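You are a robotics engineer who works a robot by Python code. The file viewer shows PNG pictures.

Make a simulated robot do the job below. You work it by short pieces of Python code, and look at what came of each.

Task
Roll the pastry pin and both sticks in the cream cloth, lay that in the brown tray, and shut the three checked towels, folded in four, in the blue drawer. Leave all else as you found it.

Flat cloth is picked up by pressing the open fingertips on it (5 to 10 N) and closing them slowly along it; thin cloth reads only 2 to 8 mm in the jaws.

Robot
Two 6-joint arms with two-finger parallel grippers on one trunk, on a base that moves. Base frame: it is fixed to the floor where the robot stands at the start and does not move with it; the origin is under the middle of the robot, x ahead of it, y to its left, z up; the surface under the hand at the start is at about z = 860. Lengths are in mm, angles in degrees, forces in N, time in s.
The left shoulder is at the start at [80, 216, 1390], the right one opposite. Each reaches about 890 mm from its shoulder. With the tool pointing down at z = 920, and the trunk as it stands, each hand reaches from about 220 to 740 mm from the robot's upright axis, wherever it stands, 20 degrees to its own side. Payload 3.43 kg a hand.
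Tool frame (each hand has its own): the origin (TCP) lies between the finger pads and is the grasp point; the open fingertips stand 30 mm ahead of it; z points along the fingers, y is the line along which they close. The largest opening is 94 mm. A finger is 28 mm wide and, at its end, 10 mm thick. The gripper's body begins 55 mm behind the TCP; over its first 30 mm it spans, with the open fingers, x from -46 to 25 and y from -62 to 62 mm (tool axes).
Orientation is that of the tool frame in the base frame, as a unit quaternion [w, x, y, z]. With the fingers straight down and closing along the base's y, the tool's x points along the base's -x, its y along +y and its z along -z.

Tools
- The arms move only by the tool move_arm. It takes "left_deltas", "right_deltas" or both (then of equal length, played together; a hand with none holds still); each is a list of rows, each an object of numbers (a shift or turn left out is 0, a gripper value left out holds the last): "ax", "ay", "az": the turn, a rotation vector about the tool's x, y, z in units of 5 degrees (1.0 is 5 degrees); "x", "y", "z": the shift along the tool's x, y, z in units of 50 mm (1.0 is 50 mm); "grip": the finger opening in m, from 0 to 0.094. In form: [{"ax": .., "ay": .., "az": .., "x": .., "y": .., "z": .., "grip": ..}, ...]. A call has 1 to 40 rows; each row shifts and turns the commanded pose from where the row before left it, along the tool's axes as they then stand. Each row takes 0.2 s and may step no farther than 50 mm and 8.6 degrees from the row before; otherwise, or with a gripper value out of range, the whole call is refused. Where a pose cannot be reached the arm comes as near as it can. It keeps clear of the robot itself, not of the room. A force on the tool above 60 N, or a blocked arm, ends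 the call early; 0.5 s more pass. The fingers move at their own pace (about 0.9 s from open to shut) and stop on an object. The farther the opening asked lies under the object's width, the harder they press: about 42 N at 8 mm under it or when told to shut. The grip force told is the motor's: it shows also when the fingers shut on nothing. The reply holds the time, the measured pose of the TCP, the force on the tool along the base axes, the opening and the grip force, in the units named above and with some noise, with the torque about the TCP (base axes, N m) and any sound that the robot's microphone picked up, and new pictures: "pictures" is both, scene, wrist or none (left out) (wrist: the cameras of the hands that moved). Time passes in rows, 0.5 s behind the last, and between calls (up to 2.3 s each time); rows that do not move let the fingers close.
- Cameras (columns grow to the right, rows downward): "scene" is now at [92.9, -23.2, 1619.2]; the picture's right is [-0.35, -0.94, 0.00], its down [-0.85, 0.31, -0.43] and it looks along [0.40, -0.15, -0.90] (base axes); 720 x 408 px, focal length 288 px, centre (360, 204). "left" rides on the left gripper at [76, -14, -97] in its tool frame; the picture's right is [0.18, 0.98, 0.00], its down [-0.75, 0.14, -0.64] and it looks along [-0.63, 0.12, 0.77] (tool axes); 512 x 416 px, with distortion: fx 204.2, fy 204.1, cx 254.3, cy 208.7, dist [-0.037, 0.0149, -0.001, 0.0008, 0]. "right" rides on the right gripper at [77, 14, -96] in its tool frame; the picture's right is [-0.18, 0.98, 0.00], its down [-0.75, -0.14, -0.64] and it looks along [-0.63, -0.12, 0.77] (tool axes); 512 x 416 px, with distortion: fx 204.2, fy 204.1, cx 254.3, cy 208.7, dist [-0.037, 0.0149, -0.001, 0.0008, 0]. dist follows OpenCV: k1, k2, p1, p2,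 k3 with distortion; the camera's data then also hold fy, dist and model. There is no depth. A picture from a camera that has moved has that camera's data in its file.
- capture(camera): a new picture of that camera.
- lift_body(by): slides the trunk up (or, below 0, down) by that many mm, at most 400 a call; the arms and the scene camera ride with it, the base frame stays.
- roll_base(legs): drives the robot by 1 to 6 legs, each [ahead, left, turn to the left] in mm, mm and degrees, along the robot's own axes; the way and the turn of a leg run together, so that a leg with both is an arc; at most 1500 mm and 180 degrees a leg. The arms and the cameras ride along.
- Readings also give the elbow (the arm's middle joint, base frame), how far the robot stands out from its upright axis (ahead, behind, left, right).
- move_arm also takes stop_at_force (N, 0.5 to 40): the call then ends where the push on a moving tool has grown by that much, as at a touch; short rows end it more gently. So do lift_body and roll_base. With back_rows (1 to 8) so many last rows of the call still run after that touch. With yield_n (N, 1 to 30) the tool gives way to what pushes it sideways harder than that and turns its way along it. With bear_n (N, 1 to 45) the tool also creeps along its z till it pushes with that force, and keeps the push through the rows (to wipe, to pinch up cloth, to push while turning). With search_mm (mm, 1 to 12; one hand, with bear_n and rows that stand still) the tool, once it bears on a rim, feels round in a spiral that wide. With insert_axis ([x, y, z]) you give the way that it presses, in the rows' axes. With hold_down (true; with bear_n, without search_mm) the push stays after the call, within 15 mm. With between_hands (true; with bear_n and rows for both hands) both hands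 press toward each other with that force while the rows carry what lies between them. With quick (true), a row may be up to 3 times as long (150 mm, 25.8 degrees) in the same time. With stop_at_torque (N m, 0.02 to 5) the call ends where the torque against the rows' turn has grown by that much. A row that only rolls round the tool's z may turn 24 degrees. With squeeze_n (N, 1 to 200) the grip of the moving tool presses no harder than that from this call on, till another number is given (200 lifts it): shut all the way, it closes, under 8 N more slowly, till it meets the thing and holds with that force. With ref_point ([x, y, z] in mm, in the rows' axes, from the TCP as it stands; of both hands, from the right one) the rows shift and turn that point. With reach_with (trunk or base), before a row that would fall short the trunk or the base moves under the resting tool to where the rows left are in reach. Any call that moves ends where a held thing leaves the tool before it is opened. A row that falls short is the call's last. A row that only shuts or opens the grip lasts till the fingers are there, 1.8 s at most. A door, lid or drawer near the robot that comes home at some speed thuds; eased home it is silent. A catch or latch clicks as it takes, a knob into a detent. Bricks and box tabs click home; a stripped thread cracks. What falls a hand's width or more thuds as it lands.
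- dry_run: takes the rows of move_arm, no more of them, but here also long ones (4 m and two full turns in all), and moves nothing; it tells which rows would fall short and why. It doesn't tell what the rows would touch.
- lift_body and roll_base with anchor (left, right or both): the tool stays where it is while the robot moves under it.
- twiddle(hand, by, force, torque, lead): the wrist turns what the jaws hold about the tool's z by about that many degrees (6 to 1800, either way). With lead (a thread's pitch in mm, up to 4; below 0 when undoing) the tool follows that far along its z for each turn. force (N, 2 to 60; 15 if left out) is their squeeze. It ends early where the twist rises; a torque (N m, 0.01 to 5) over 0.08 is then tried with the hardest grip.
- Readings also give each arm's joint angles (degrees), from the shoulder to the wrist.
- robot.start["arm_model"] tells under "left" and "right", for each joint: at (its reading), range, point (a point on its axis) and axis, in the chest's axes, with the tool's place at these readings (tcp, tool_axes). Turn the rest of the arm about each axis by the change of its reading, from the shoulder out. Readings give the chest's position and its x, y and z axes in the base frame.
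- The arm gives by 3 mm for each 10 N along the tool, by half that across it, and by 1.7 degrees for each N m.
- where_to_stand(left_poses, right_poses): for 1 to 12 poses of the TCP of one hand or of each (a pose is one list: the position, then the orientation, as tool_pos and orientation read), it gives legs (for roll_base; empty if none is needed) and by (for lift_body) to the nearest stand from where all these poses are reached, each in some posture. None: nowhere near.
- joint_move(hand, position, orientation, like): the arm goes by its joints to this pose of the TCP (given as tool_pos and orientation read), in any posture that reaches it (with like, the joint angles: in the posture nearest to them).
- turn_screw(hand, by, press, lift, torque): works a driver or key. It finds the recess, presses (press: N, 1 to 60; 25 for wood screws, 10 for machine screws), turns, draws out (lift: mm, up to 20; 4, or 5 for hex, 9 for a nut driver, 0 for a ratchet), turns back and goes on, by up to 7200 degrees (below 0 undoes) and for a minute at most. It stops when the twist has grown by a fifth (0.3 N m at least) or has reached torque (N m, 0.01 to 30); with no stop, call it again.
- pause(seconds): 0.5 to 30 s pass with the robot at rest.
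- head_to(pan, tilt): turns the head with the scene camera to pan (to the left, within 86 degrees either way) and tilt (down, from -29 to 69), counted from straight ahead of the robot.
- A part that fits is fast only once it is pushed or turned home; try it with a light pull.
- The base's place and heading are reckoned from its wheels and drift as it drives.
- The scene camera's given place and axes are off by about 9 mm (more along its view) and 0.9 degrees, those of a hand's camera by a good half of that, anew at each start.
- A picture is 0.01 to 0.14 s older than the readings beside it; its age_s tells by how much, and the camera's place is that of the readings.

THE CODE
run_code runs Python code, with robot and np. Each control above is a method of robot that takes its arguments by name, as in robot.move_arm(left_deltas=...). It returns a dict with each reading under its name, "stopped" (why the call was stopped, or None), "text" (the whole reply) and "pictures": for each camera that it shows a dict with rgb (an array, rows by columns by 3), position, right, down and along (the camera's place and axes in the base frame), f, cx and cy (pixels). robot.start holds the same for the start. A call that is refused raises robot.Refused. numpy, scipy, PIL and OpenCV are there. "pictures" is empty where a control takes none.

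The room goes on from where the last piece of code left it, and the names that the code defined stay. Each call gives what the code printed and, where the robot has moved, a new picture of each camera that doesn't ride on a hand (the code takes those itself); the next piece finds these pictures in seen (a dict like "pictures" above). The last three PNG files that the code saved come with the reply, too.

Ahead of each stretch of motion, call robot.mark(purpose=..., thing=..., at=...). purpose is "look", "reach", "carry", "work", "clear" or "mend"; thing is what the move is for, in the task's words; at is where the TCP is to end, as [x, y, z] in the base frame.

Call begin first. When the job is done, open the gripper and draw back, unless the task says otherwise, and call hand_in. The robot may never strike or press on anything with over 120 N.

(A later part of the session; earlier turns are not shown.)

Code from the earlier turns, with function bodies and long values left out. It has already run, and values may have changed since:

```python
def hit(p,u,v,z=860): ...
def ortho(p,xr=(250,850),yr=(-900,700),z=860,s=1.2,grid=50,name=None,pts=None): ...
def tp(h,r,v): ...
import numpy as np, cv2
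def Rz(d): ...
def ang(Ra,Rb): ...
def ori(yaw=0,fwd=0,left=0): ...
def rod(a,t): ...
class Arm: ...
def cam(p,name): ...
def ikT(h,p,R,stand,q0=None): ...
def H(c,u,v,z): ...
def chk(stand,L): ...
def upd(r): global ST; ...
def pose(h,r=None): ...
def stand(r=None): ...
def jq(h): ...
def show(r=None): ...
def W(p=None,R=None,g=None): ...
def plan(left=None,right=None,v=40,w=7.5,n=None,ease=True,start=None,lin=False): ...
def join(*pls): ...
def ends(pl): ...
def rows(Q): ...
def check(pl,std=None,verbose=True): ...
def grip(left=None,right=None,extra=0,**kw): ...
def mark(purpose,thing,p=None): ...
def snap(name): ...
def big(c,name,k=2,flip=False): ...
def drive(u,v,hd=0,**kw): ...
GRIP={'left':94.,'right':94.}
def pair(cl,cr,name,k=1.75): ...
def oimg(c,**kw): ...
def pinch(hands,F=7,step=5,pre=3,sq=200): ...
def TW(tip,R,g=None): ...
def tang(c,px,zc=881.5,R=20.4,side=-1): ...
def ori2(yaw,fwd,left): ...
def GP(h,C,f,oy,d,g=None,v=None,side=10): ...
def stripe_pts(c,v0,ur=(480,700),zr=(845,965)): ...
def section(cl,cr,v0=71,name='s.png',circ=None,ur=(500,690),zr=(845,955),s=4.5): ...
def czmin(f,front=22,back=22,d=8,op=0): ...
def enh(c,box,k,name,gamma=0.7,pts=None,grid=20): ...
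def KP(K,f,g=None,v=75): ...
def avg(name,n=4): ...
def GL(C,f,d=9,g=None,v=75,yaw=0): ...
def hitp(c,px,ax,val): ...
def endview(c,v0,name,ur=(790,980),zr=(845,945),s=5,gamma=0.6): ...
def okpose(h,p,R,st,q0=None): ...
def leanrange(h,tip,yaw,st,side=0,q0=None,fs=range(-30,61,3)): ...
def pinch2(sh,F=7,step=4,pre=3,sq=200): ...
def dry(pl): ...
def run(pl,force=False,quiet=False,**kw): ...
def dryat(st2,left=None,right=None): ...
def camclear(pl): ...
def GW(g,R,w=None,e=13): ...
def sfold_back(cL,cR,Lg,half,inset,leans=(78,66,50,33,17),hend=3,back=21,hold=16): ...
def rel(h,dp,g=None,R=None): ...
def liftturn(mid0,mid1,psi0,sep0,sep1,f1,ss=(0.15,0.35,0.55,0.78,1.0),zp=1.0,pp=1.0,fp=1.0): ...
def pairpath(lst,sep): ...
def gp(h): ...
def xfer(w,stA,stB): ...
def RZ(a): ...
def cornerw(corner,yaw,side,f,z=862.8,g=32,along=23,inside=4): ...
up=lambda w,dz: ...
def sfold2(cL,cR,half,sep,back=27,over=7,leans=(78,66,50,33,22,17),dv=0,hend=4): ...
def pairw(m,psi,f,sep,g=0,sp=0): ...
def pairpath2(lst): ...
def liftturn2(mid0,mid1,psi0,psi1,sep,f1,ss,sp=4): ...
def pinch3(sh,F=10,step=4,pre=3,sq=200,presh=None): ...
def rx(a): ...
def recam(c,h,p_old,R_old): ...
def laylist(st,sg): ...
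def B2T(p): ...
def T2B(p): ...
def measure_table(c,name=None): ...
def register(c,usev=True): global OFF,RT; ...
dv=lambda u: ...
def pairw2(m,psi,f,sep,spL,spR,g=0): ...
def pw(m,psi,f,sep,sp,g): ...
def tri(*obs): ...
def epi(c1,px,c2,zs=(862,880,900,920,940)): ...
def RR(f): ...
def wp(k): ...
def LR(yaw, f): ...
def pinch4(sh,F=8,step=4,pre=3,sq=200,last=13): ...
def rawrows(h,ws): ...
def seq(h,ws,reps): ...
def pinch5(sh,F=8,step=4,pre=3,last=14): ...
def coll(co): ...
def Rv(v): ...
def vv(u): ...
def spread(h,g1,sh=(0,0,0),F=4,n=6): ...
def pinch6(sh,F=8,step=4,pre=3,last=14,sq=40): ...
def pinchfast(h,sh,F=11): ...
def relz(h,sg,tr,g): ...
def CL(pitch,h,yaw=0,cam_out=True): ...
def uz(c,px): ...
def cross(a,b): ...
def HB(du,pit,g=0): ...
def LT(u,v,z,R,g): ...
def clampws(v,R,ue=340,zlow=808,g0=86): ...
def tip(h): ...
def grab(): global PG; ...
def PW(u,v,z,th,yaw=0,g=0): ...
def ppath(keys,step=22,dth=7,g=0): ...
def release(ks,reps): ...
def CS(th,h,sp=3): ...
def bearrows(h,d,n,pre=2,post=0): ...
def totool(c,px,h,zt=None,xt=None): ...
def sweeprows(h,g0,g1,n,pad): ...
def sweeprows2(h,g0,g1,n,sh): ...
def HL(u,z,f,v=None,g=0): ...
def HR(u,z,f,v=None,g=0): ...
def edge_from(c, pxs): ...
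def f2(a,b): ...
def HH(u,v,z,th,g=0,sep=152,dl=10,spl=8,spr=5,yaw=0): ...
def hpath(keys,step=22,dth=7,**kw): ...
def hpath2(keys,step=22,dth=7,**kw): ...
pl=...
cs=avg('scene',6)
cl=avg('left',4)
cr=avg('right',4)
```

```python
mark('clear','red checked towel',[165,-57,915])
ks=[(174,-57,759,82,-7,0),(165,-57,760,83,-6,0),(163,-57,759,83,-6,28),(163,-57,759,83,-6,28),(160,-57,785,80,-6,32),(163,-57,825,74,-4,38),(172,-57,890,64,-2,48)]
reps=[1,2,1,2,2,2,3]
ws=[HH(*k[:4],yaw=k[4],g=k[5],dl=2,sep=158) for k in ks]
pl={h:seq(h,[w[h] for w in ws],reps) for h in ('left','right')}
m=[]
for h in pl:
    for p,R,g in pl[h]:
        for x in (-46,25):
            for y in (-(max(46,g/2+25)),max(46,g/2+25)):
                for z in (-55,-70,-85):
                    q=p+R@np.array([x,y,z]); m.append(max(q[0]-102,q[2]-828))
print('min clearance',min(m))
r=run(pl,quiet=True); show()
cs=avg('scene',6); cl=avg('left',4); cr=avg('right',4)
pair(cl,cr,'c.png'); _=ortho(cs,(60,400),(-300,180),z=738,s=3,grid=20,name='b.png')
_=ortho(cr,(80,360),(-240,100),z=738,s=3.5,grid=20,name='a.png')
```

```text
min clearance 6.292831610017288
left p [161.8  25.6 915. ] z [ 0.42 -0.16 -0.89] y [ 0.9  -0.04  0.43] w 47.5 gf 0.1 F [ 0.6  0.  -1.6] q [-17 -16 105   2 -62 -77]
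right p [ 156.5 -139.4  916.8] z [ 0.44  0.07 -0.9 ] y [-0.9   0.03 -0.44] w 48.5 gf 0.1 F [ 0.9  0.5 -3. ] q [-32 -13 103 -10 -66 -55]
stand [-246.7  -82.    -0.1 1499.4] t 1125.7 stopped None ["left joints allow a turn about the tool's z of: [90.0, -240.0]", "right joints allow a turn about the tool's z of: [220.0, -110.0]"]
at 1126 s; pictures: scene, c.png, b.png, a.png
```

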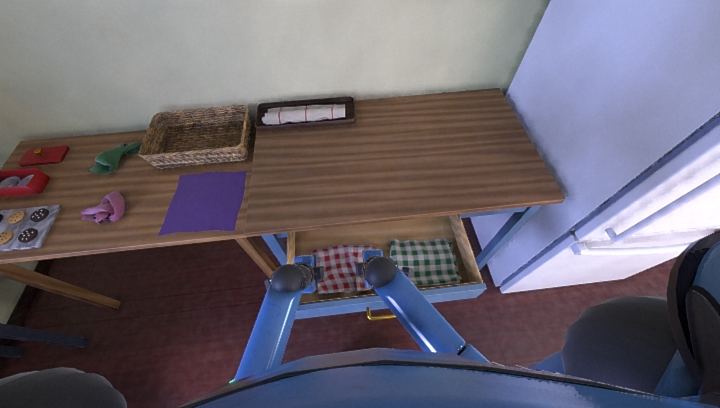

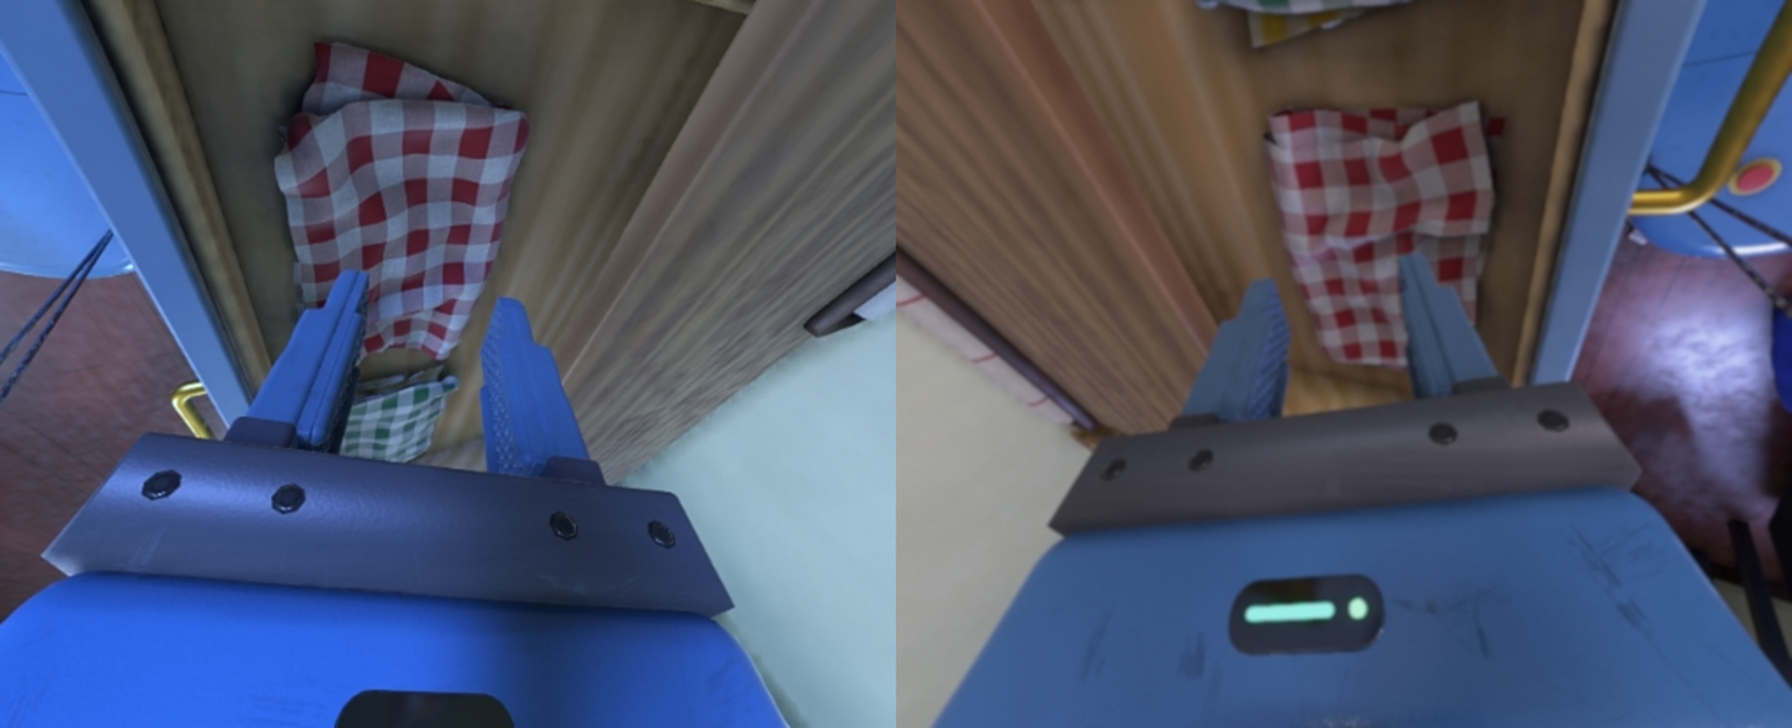

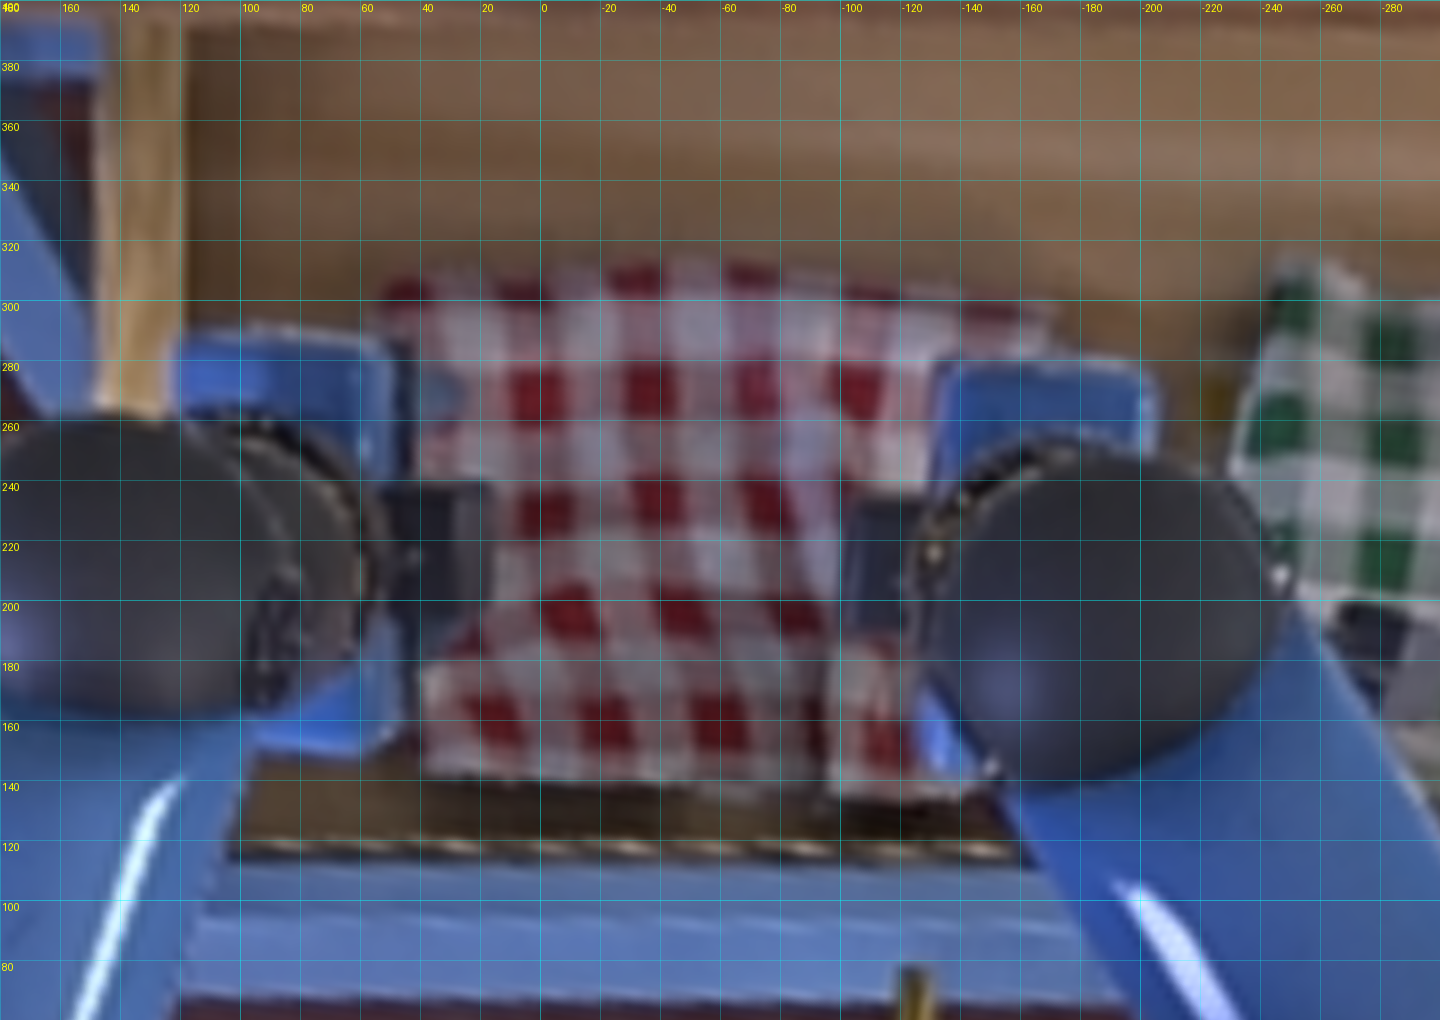

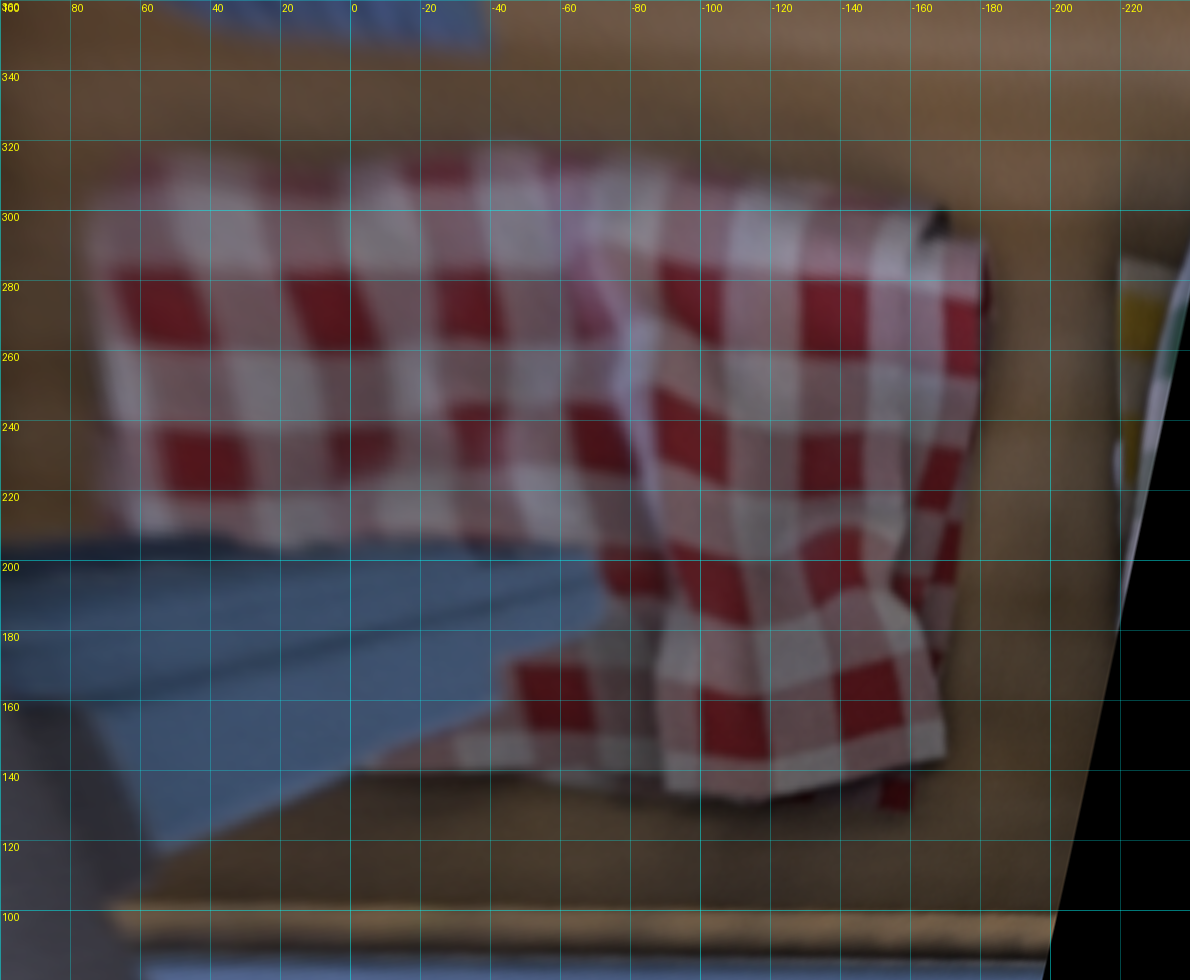

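```python
cs=avg('scene',10); cr=avg('right',8); cl=avg('left',8)
_=ortho(cs,(60,400),(-520,-150),z=745,s=3.5,grid=20,name='a.png')
_=enh(cs,(245,85,370,140),12,'b.png',0.9,grid=10)
_=enh(cl,(170,195,280,280),12,'c.png',0.7,grid=10)
```

```text
at 1126 s; pictures: a.png, b.png, c.png
```

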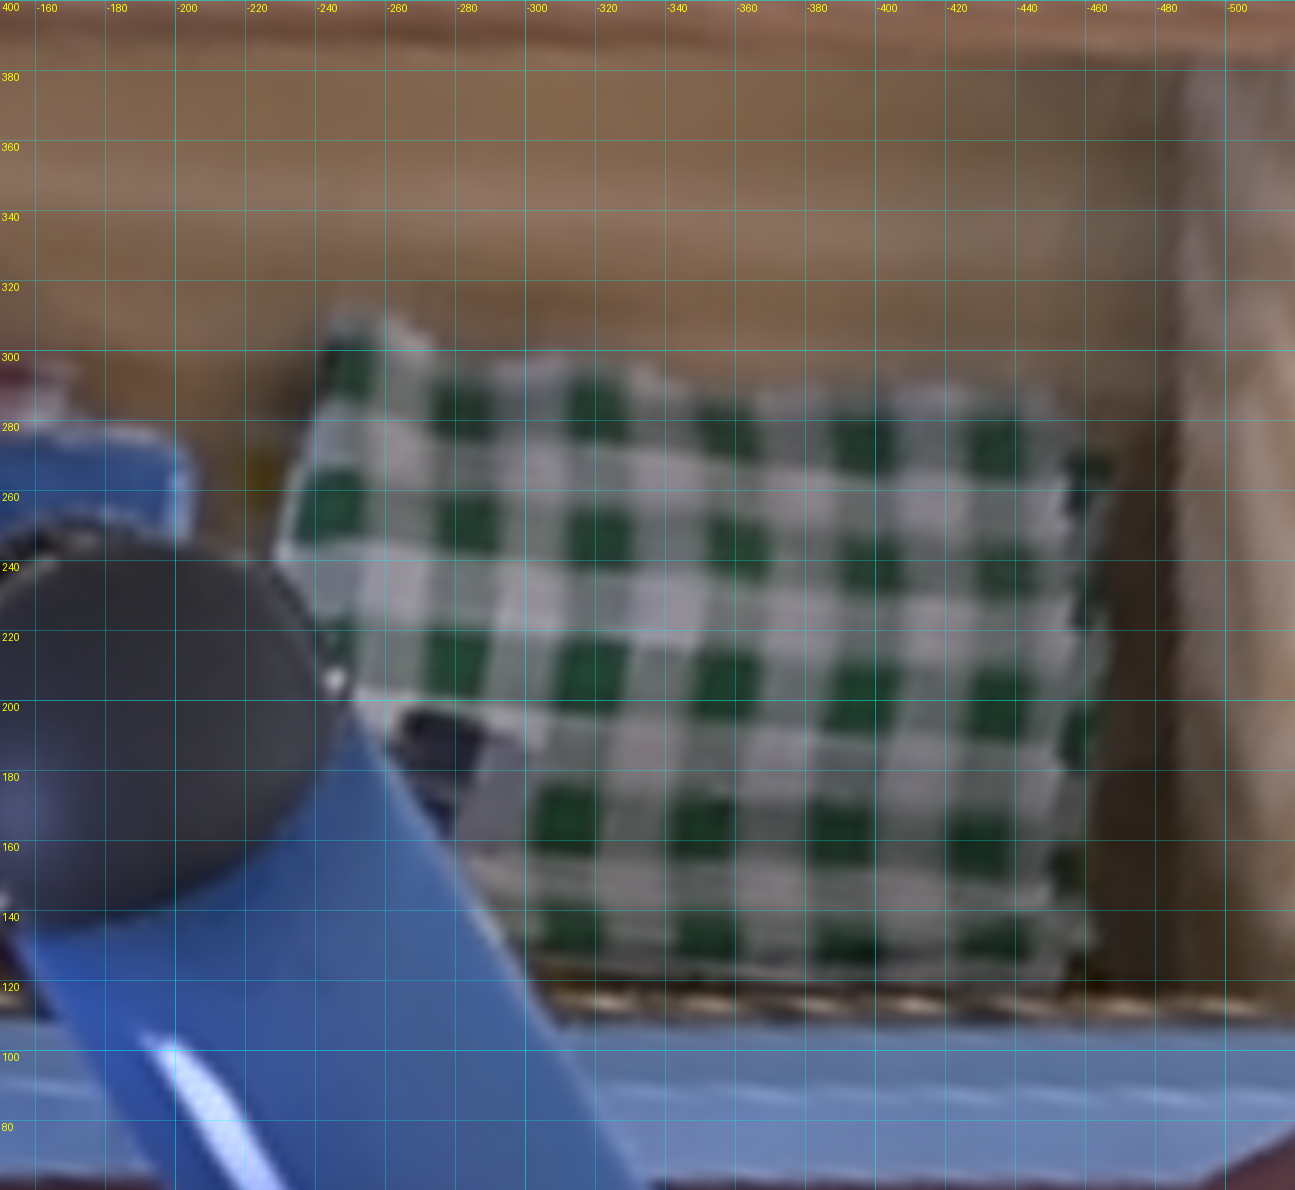

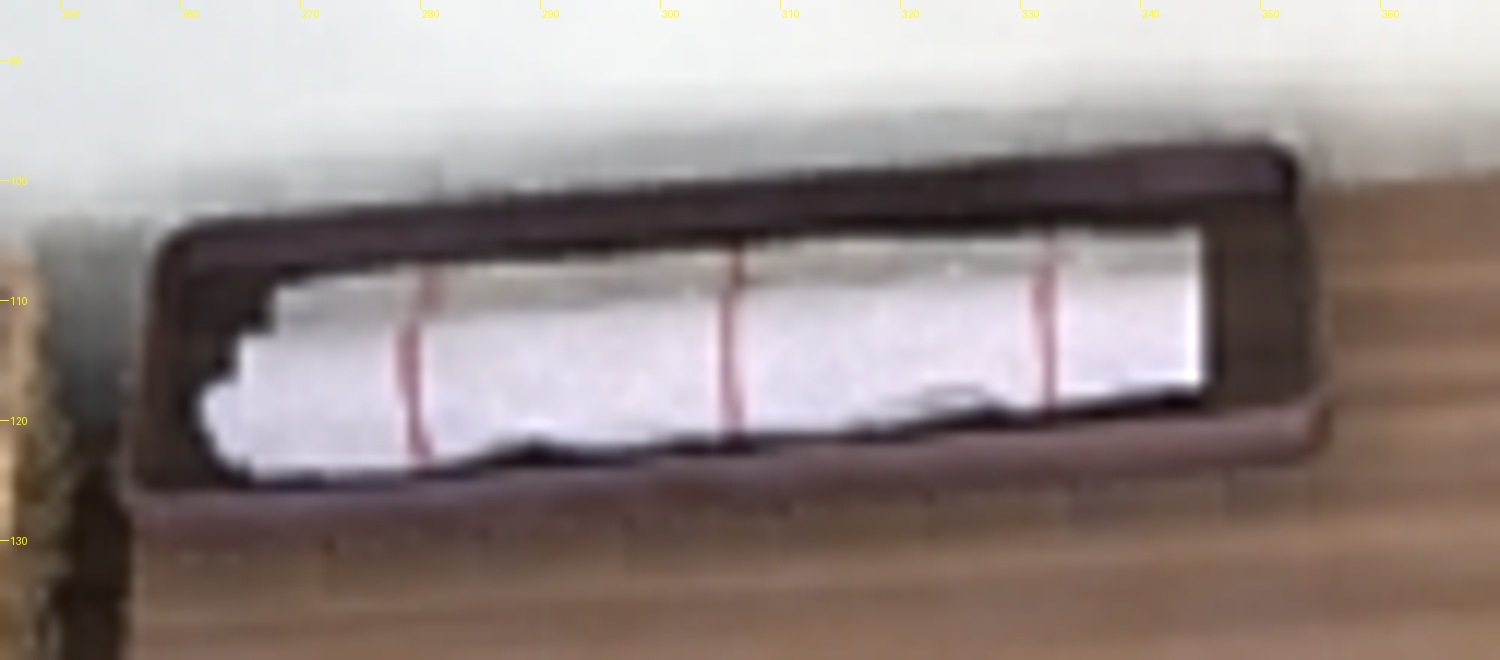

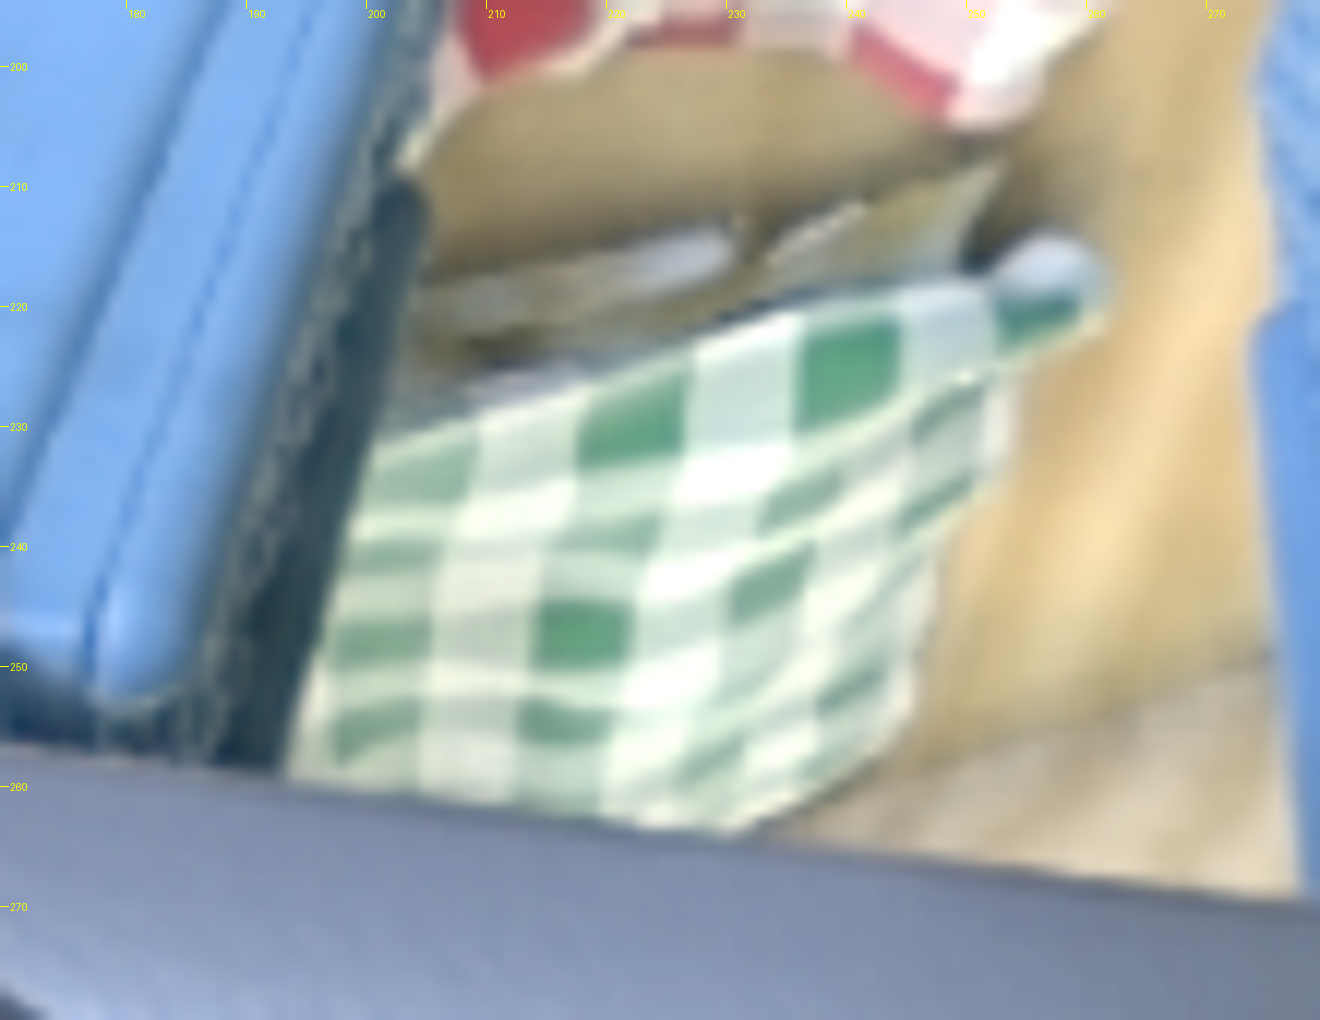

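```python
mark('mend','green checked towel',[160,-285,915])
r=drive(-246,-310,0); show()
cs=avg('scene',8); cl=avg('left',6); cr=avg('right',6)
pair(cl,cr,'c.png'); _=ortho(cs,(20,420),(-560,-100),z=745,s=3,grid=20,name='b.png')
```

```text
left p [ 162.7 -203.5  914.1] z [ 0.43 -0.15 -0.89] y [ 0.9  -0.04  0.44] w 47.5 gf 0.0 F [ 0.2 -0.5  0.2] q [-18 -16 105   1 -62 -76]
right p [ 157.1 -367.1  916.8] z [ 0.44  0.07 -0.9 ] y [-0.9   0.04 -0.44] w 48.5 gf 0.1 F [ 1.  -0.2 -3.3] q [-32 -13 103 -10 -66 -55]
stand [-245.6 -307.7   -0.1 1499.4] t 1127.8 stopped None []
left p [ 162.7 -203.5  914.1] z [ 0.43 -0.15 -0.89] y [ 0.9  -0.04  0.44] w 47.5 gf 0.0 F [ 0.2 -0.5  0.2] q [-18 -16 105   1 -62 -76]
right p [ 157.1 -367.1  916.8] z [ 0.44  0.07 -0.9 ] y [-0.9   0.04 -0.44] w 48.5 gf 0.1 F [ 1.  -0.2 -3.3] q [-32 -13 103 -10 -66 -55]
stand [-245.6 -307.7   -0.1 1499.4] t 1127.8 stopped None []
at 1128 s; pictures: scene, c.png, b.png
```

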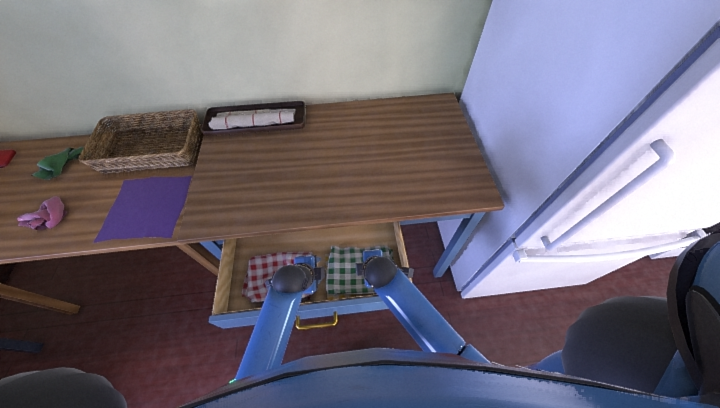

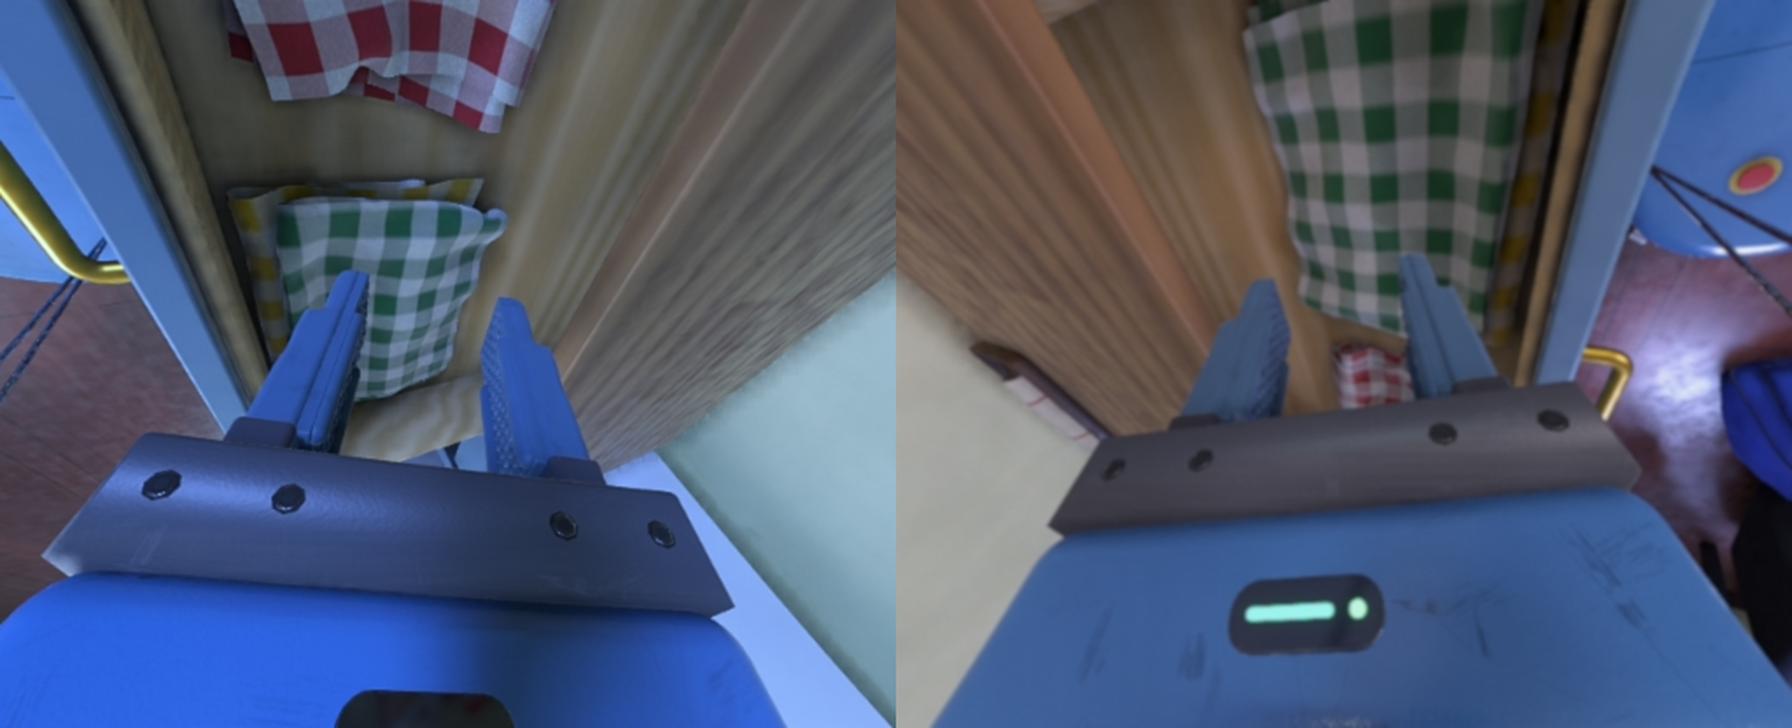

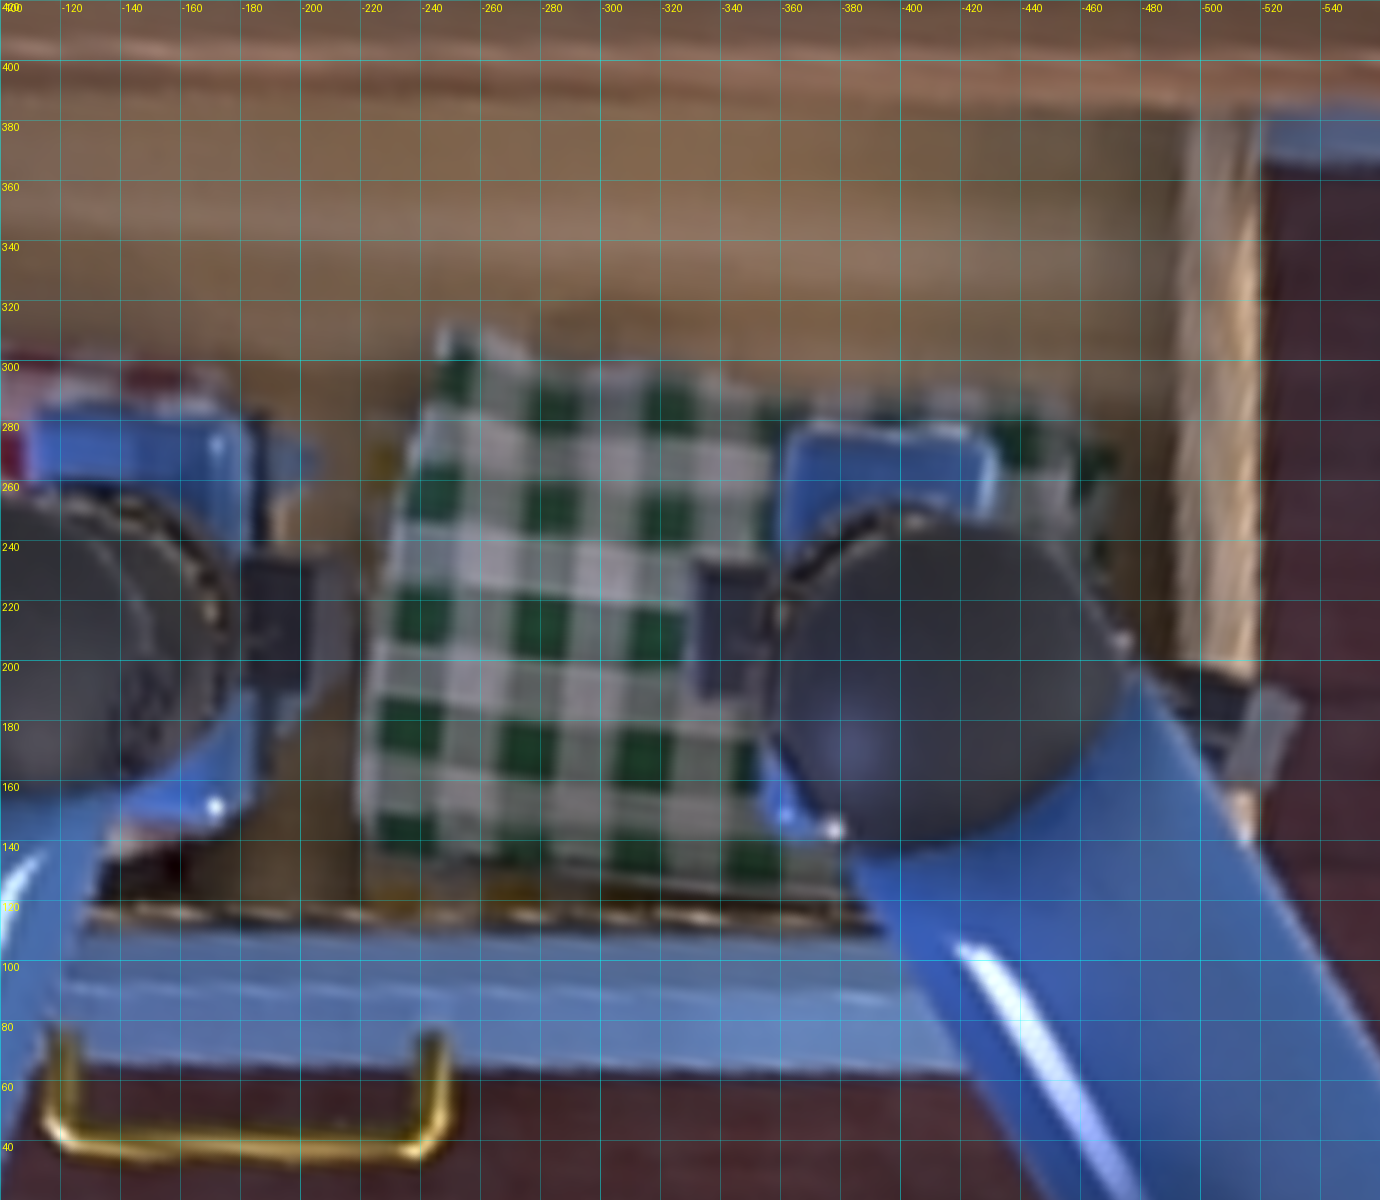

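```python
_=enh(cl,(90,80,310,240),7,'a.png',0.6,grid=10)
_=enh(cr,(190,0,430,220),6,'c.png',0.6,grid=10)
print(cl['position'],cr['position'])
_=ortho(cl,(60,340),(-480,-160),z=745,s=4,grid=20,name='b.png')
```

```text
[ 124.85366209 -116.20445792  981.49853097] [ 100.26604125 -446.02361585  994.72390001]
at 1128 s; pictures: a.png, c.png, b.png
```

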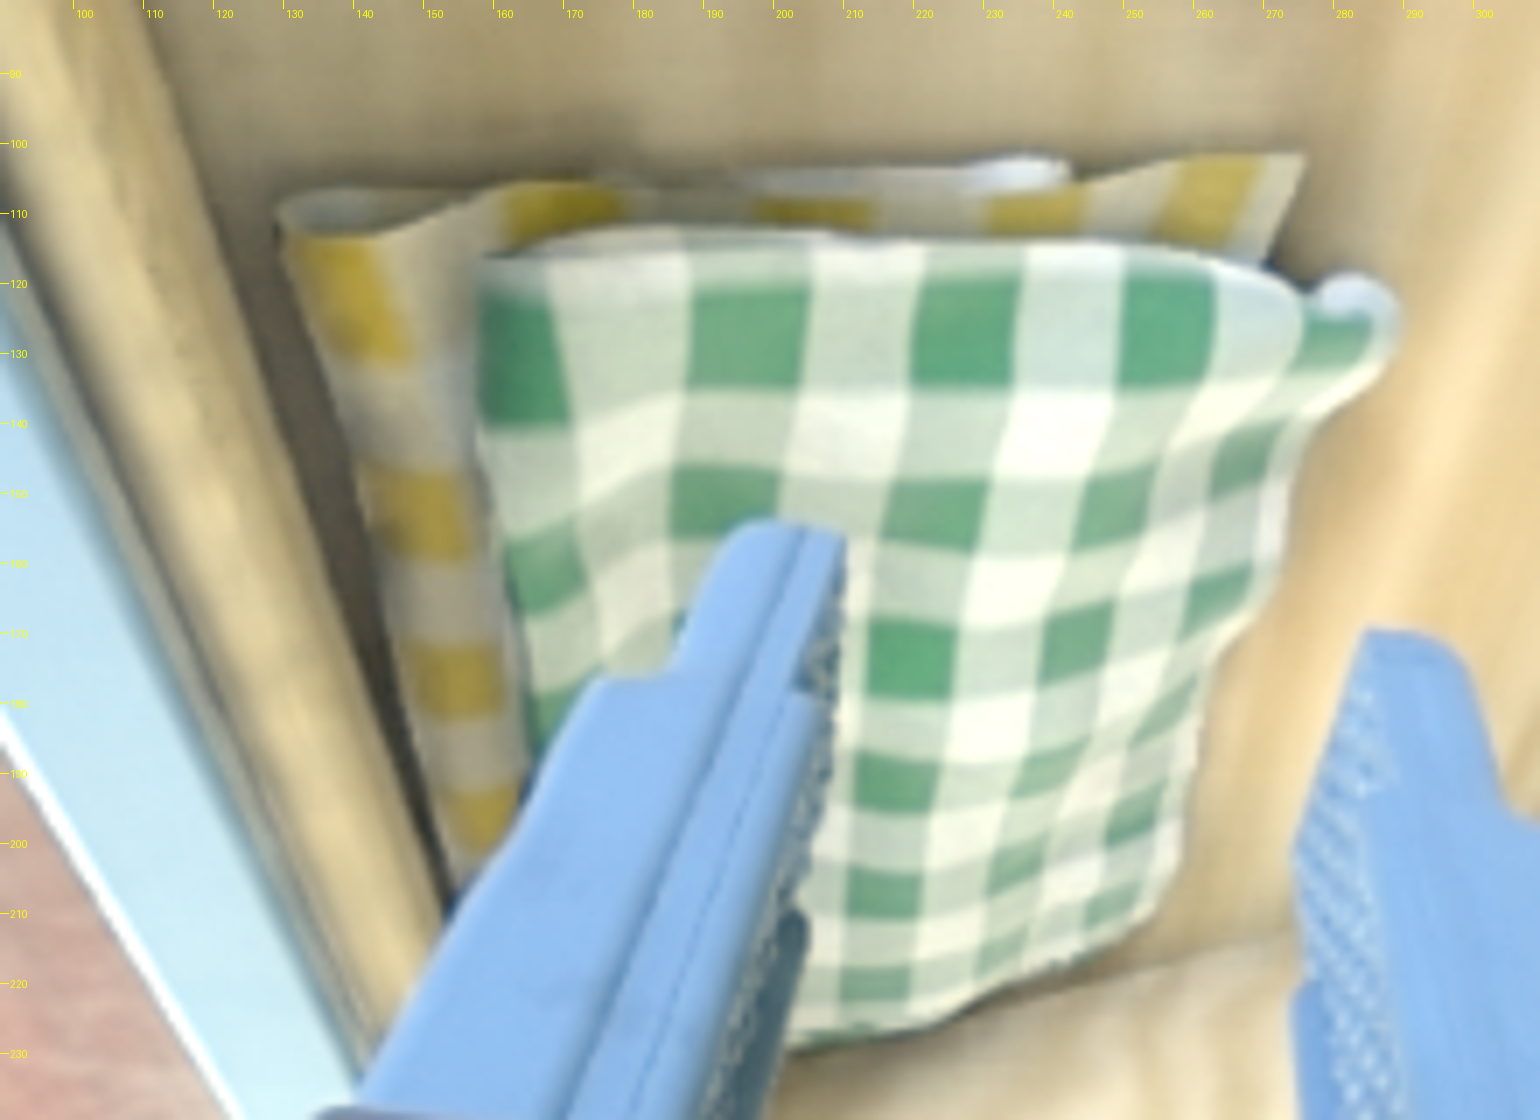

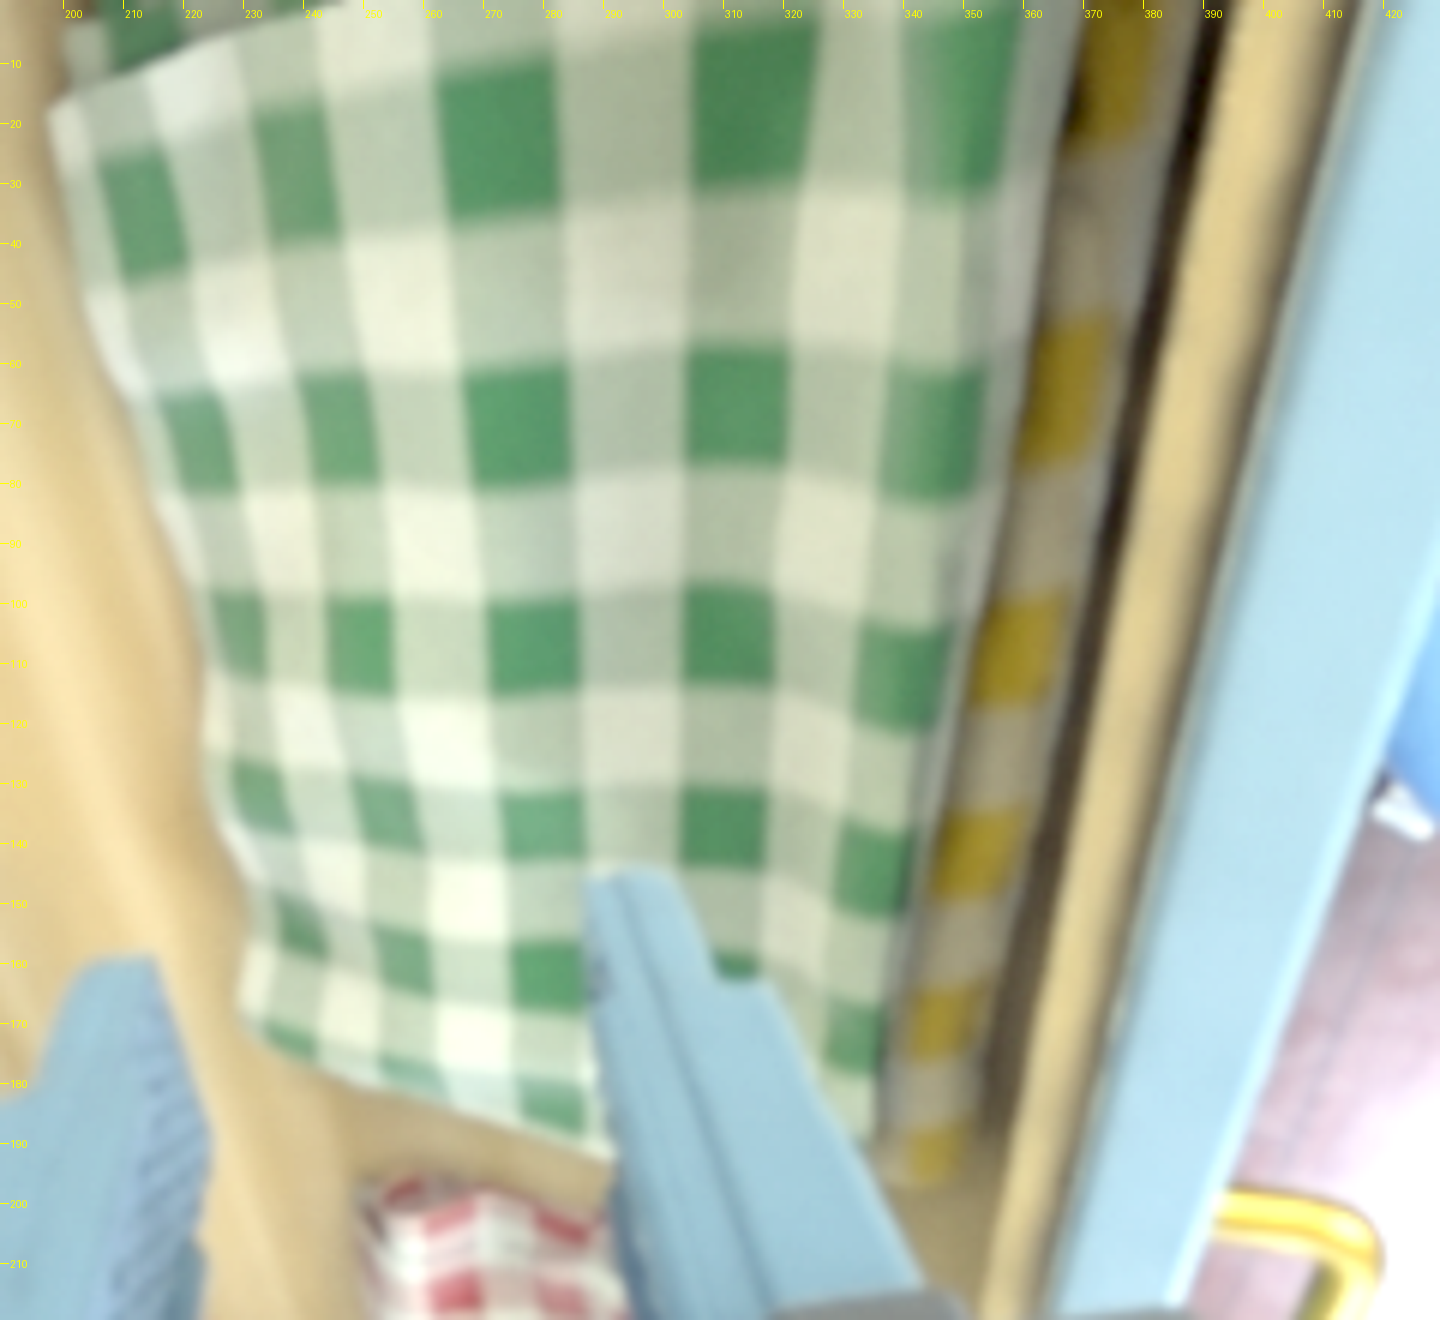

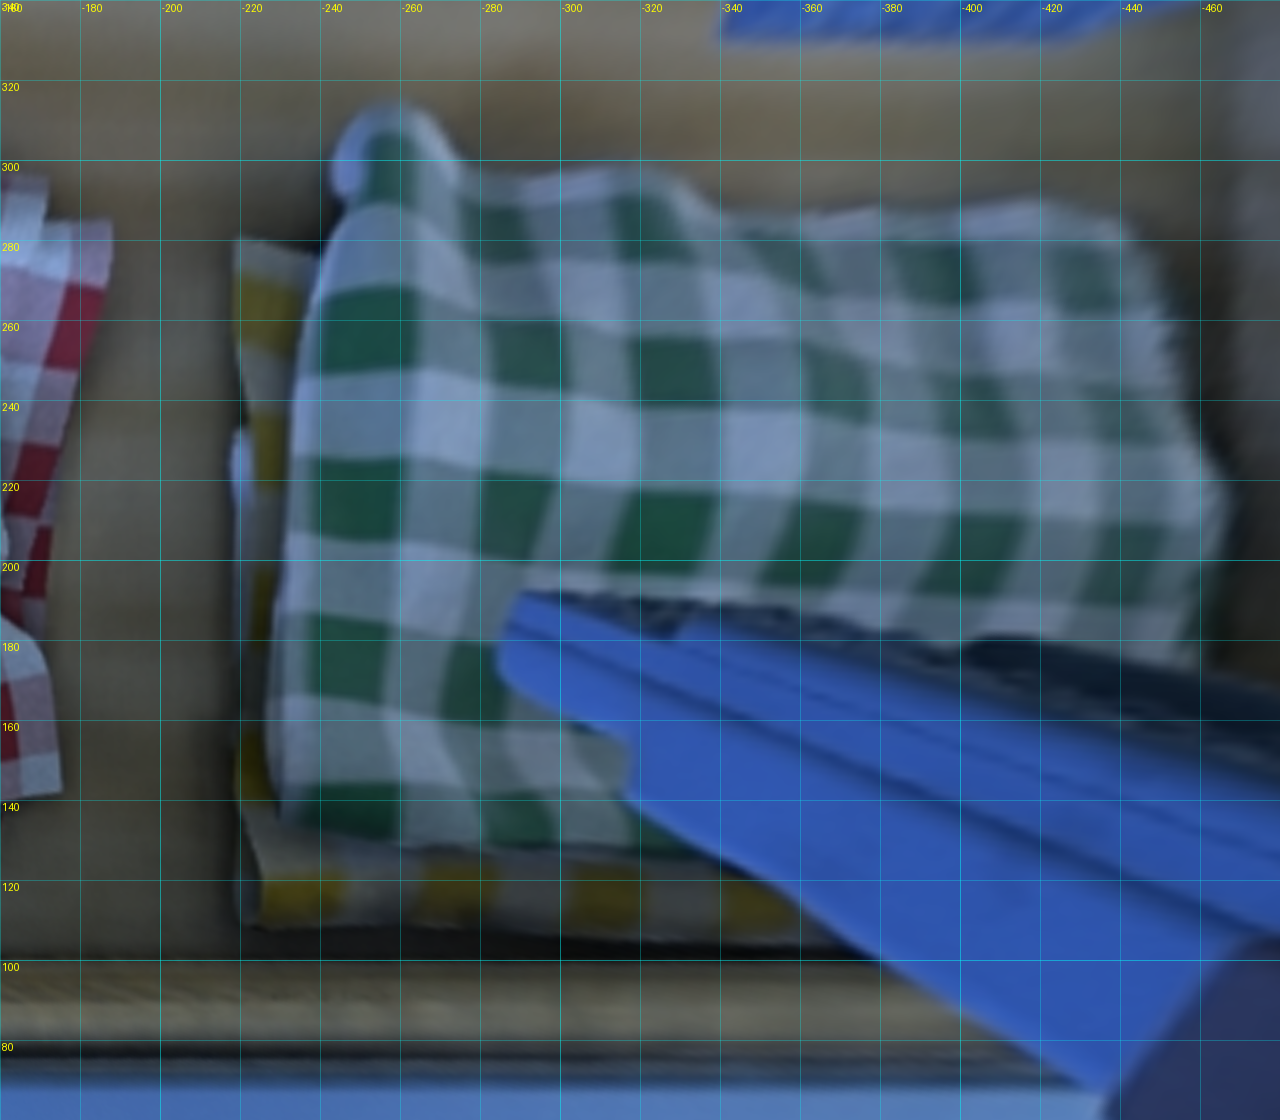

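```python
print('r3c2',tri((cl,(216,148.5)),(cr,(287,167))),tri((cl,(229,158.5)),(cr,(274,156))))
print('r5c2',tri((cl,(171,154.5)),(cr,(326,177))),tri((cl,(173,163)),(cr,(327,166))))
print('r3c3',tri((cl,(213.5,168)),(cr,(287,143))),tri((cl,(225.5,179.5)),(cr,(272.5,131.5))))
print('r3c4',tri((cl,(211.5,187)),(cr,(286,115))),'r3c5',tri((cl,(210.5,203.5)),(cr,(284.5,79))),'r3c6',tri((cl,(209.5,217.5)),(cr,(282,35))))
print('yel c2',tri((cl,(142,146)),(cr,(350,177))),'yel c3',tri((cl,(148,171)),(cr,(357,148))))
for z in (750,758):
    print(z,'green spine',[hit(cr,*p,z).round(0)[:2].tolist() for p in [(369,0),(361,60),(351,110),(343,145),(337,178)]])
print('wall floor',[hit(cr,*p,731).round(0)[:2].tolist() for p in [(393,10),(377,90),(360,170)]],[hit(cl,*p,731).round(0)[:2].tolist() for p in [(111,85),(135,155),(153,208)]])
print('rim inner',[hit(cr,*p,828).round(0)[:2].tolist() for p in [(395,5),(370,120)]],[hit(cl,*p,828).round(0)[:2].tolist() for p in [(100,90),(130,190)]])
print('table edge',[hit(cr,*p,860).round(0)[:2].tolist() for p in [(85,10),(130,110)]])
_=ortho(cr,(60,340),(-500,-200),z=752,s=4,grid=20,name='b.png')
```

```text
r3c2 (array([ 198.8, -273.1,  754.3]), [1.4, 1.4]) (array([ 217.1, -291.3,  755.2]), [0.7, 0.7])
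r5c2 (array([ 141. , -267.5,  763. ]), [1.4, 1.4]) (array([ 141.4, -282.7,  759.2]), [0.9, 0.9])
r3c3 (array([ 196.8, -309.1,  749.1]), [1.2, 1.2]) (array([ 213.1, -329.2,  756. ]), [0.5, 0.5])
r3c4 (array([ 193.8, -347.1,  748.6]), [1.4, 1.4]) r3c5 (array([ 191.6, -386.7,  747.8]), [1.0, 1.0]) r3c6 (array([ 189.3, -425.3,  747.9]), [1.2, 1.2])
yel c2 (array([ 112.2, -260.7,  749.6]), [1.1, 1.1]) yel c3 (array([ 109.6, -301.2,  743.7]), [0.4, 0.4])
750 green spine [[116.0, -434.0], [116.0, -395.0], [121.0, -350.0], [126.0, -308.0], [130.0, -257.0]]
758 green spine [[115.0, -435.0], [116.0, -397.0], [120.0, -353.0], [125.0, -313.0], [129.0, -264.0]]
wall floor [[98.0, -423.0], [99.0, -362.0], [103.0, -260.0]] [[99.0, -203.0], [99.0, -284.0], [99.0, -386.0]]
rim inner [[98.0, -433.0], [101.0, -373.0]] [[102.0, -172.0], [96.0, -253.0]]
table edge [[297.0, -474.0], [315.0, -405.0]]
at 1128 s; pictures: b.png
```

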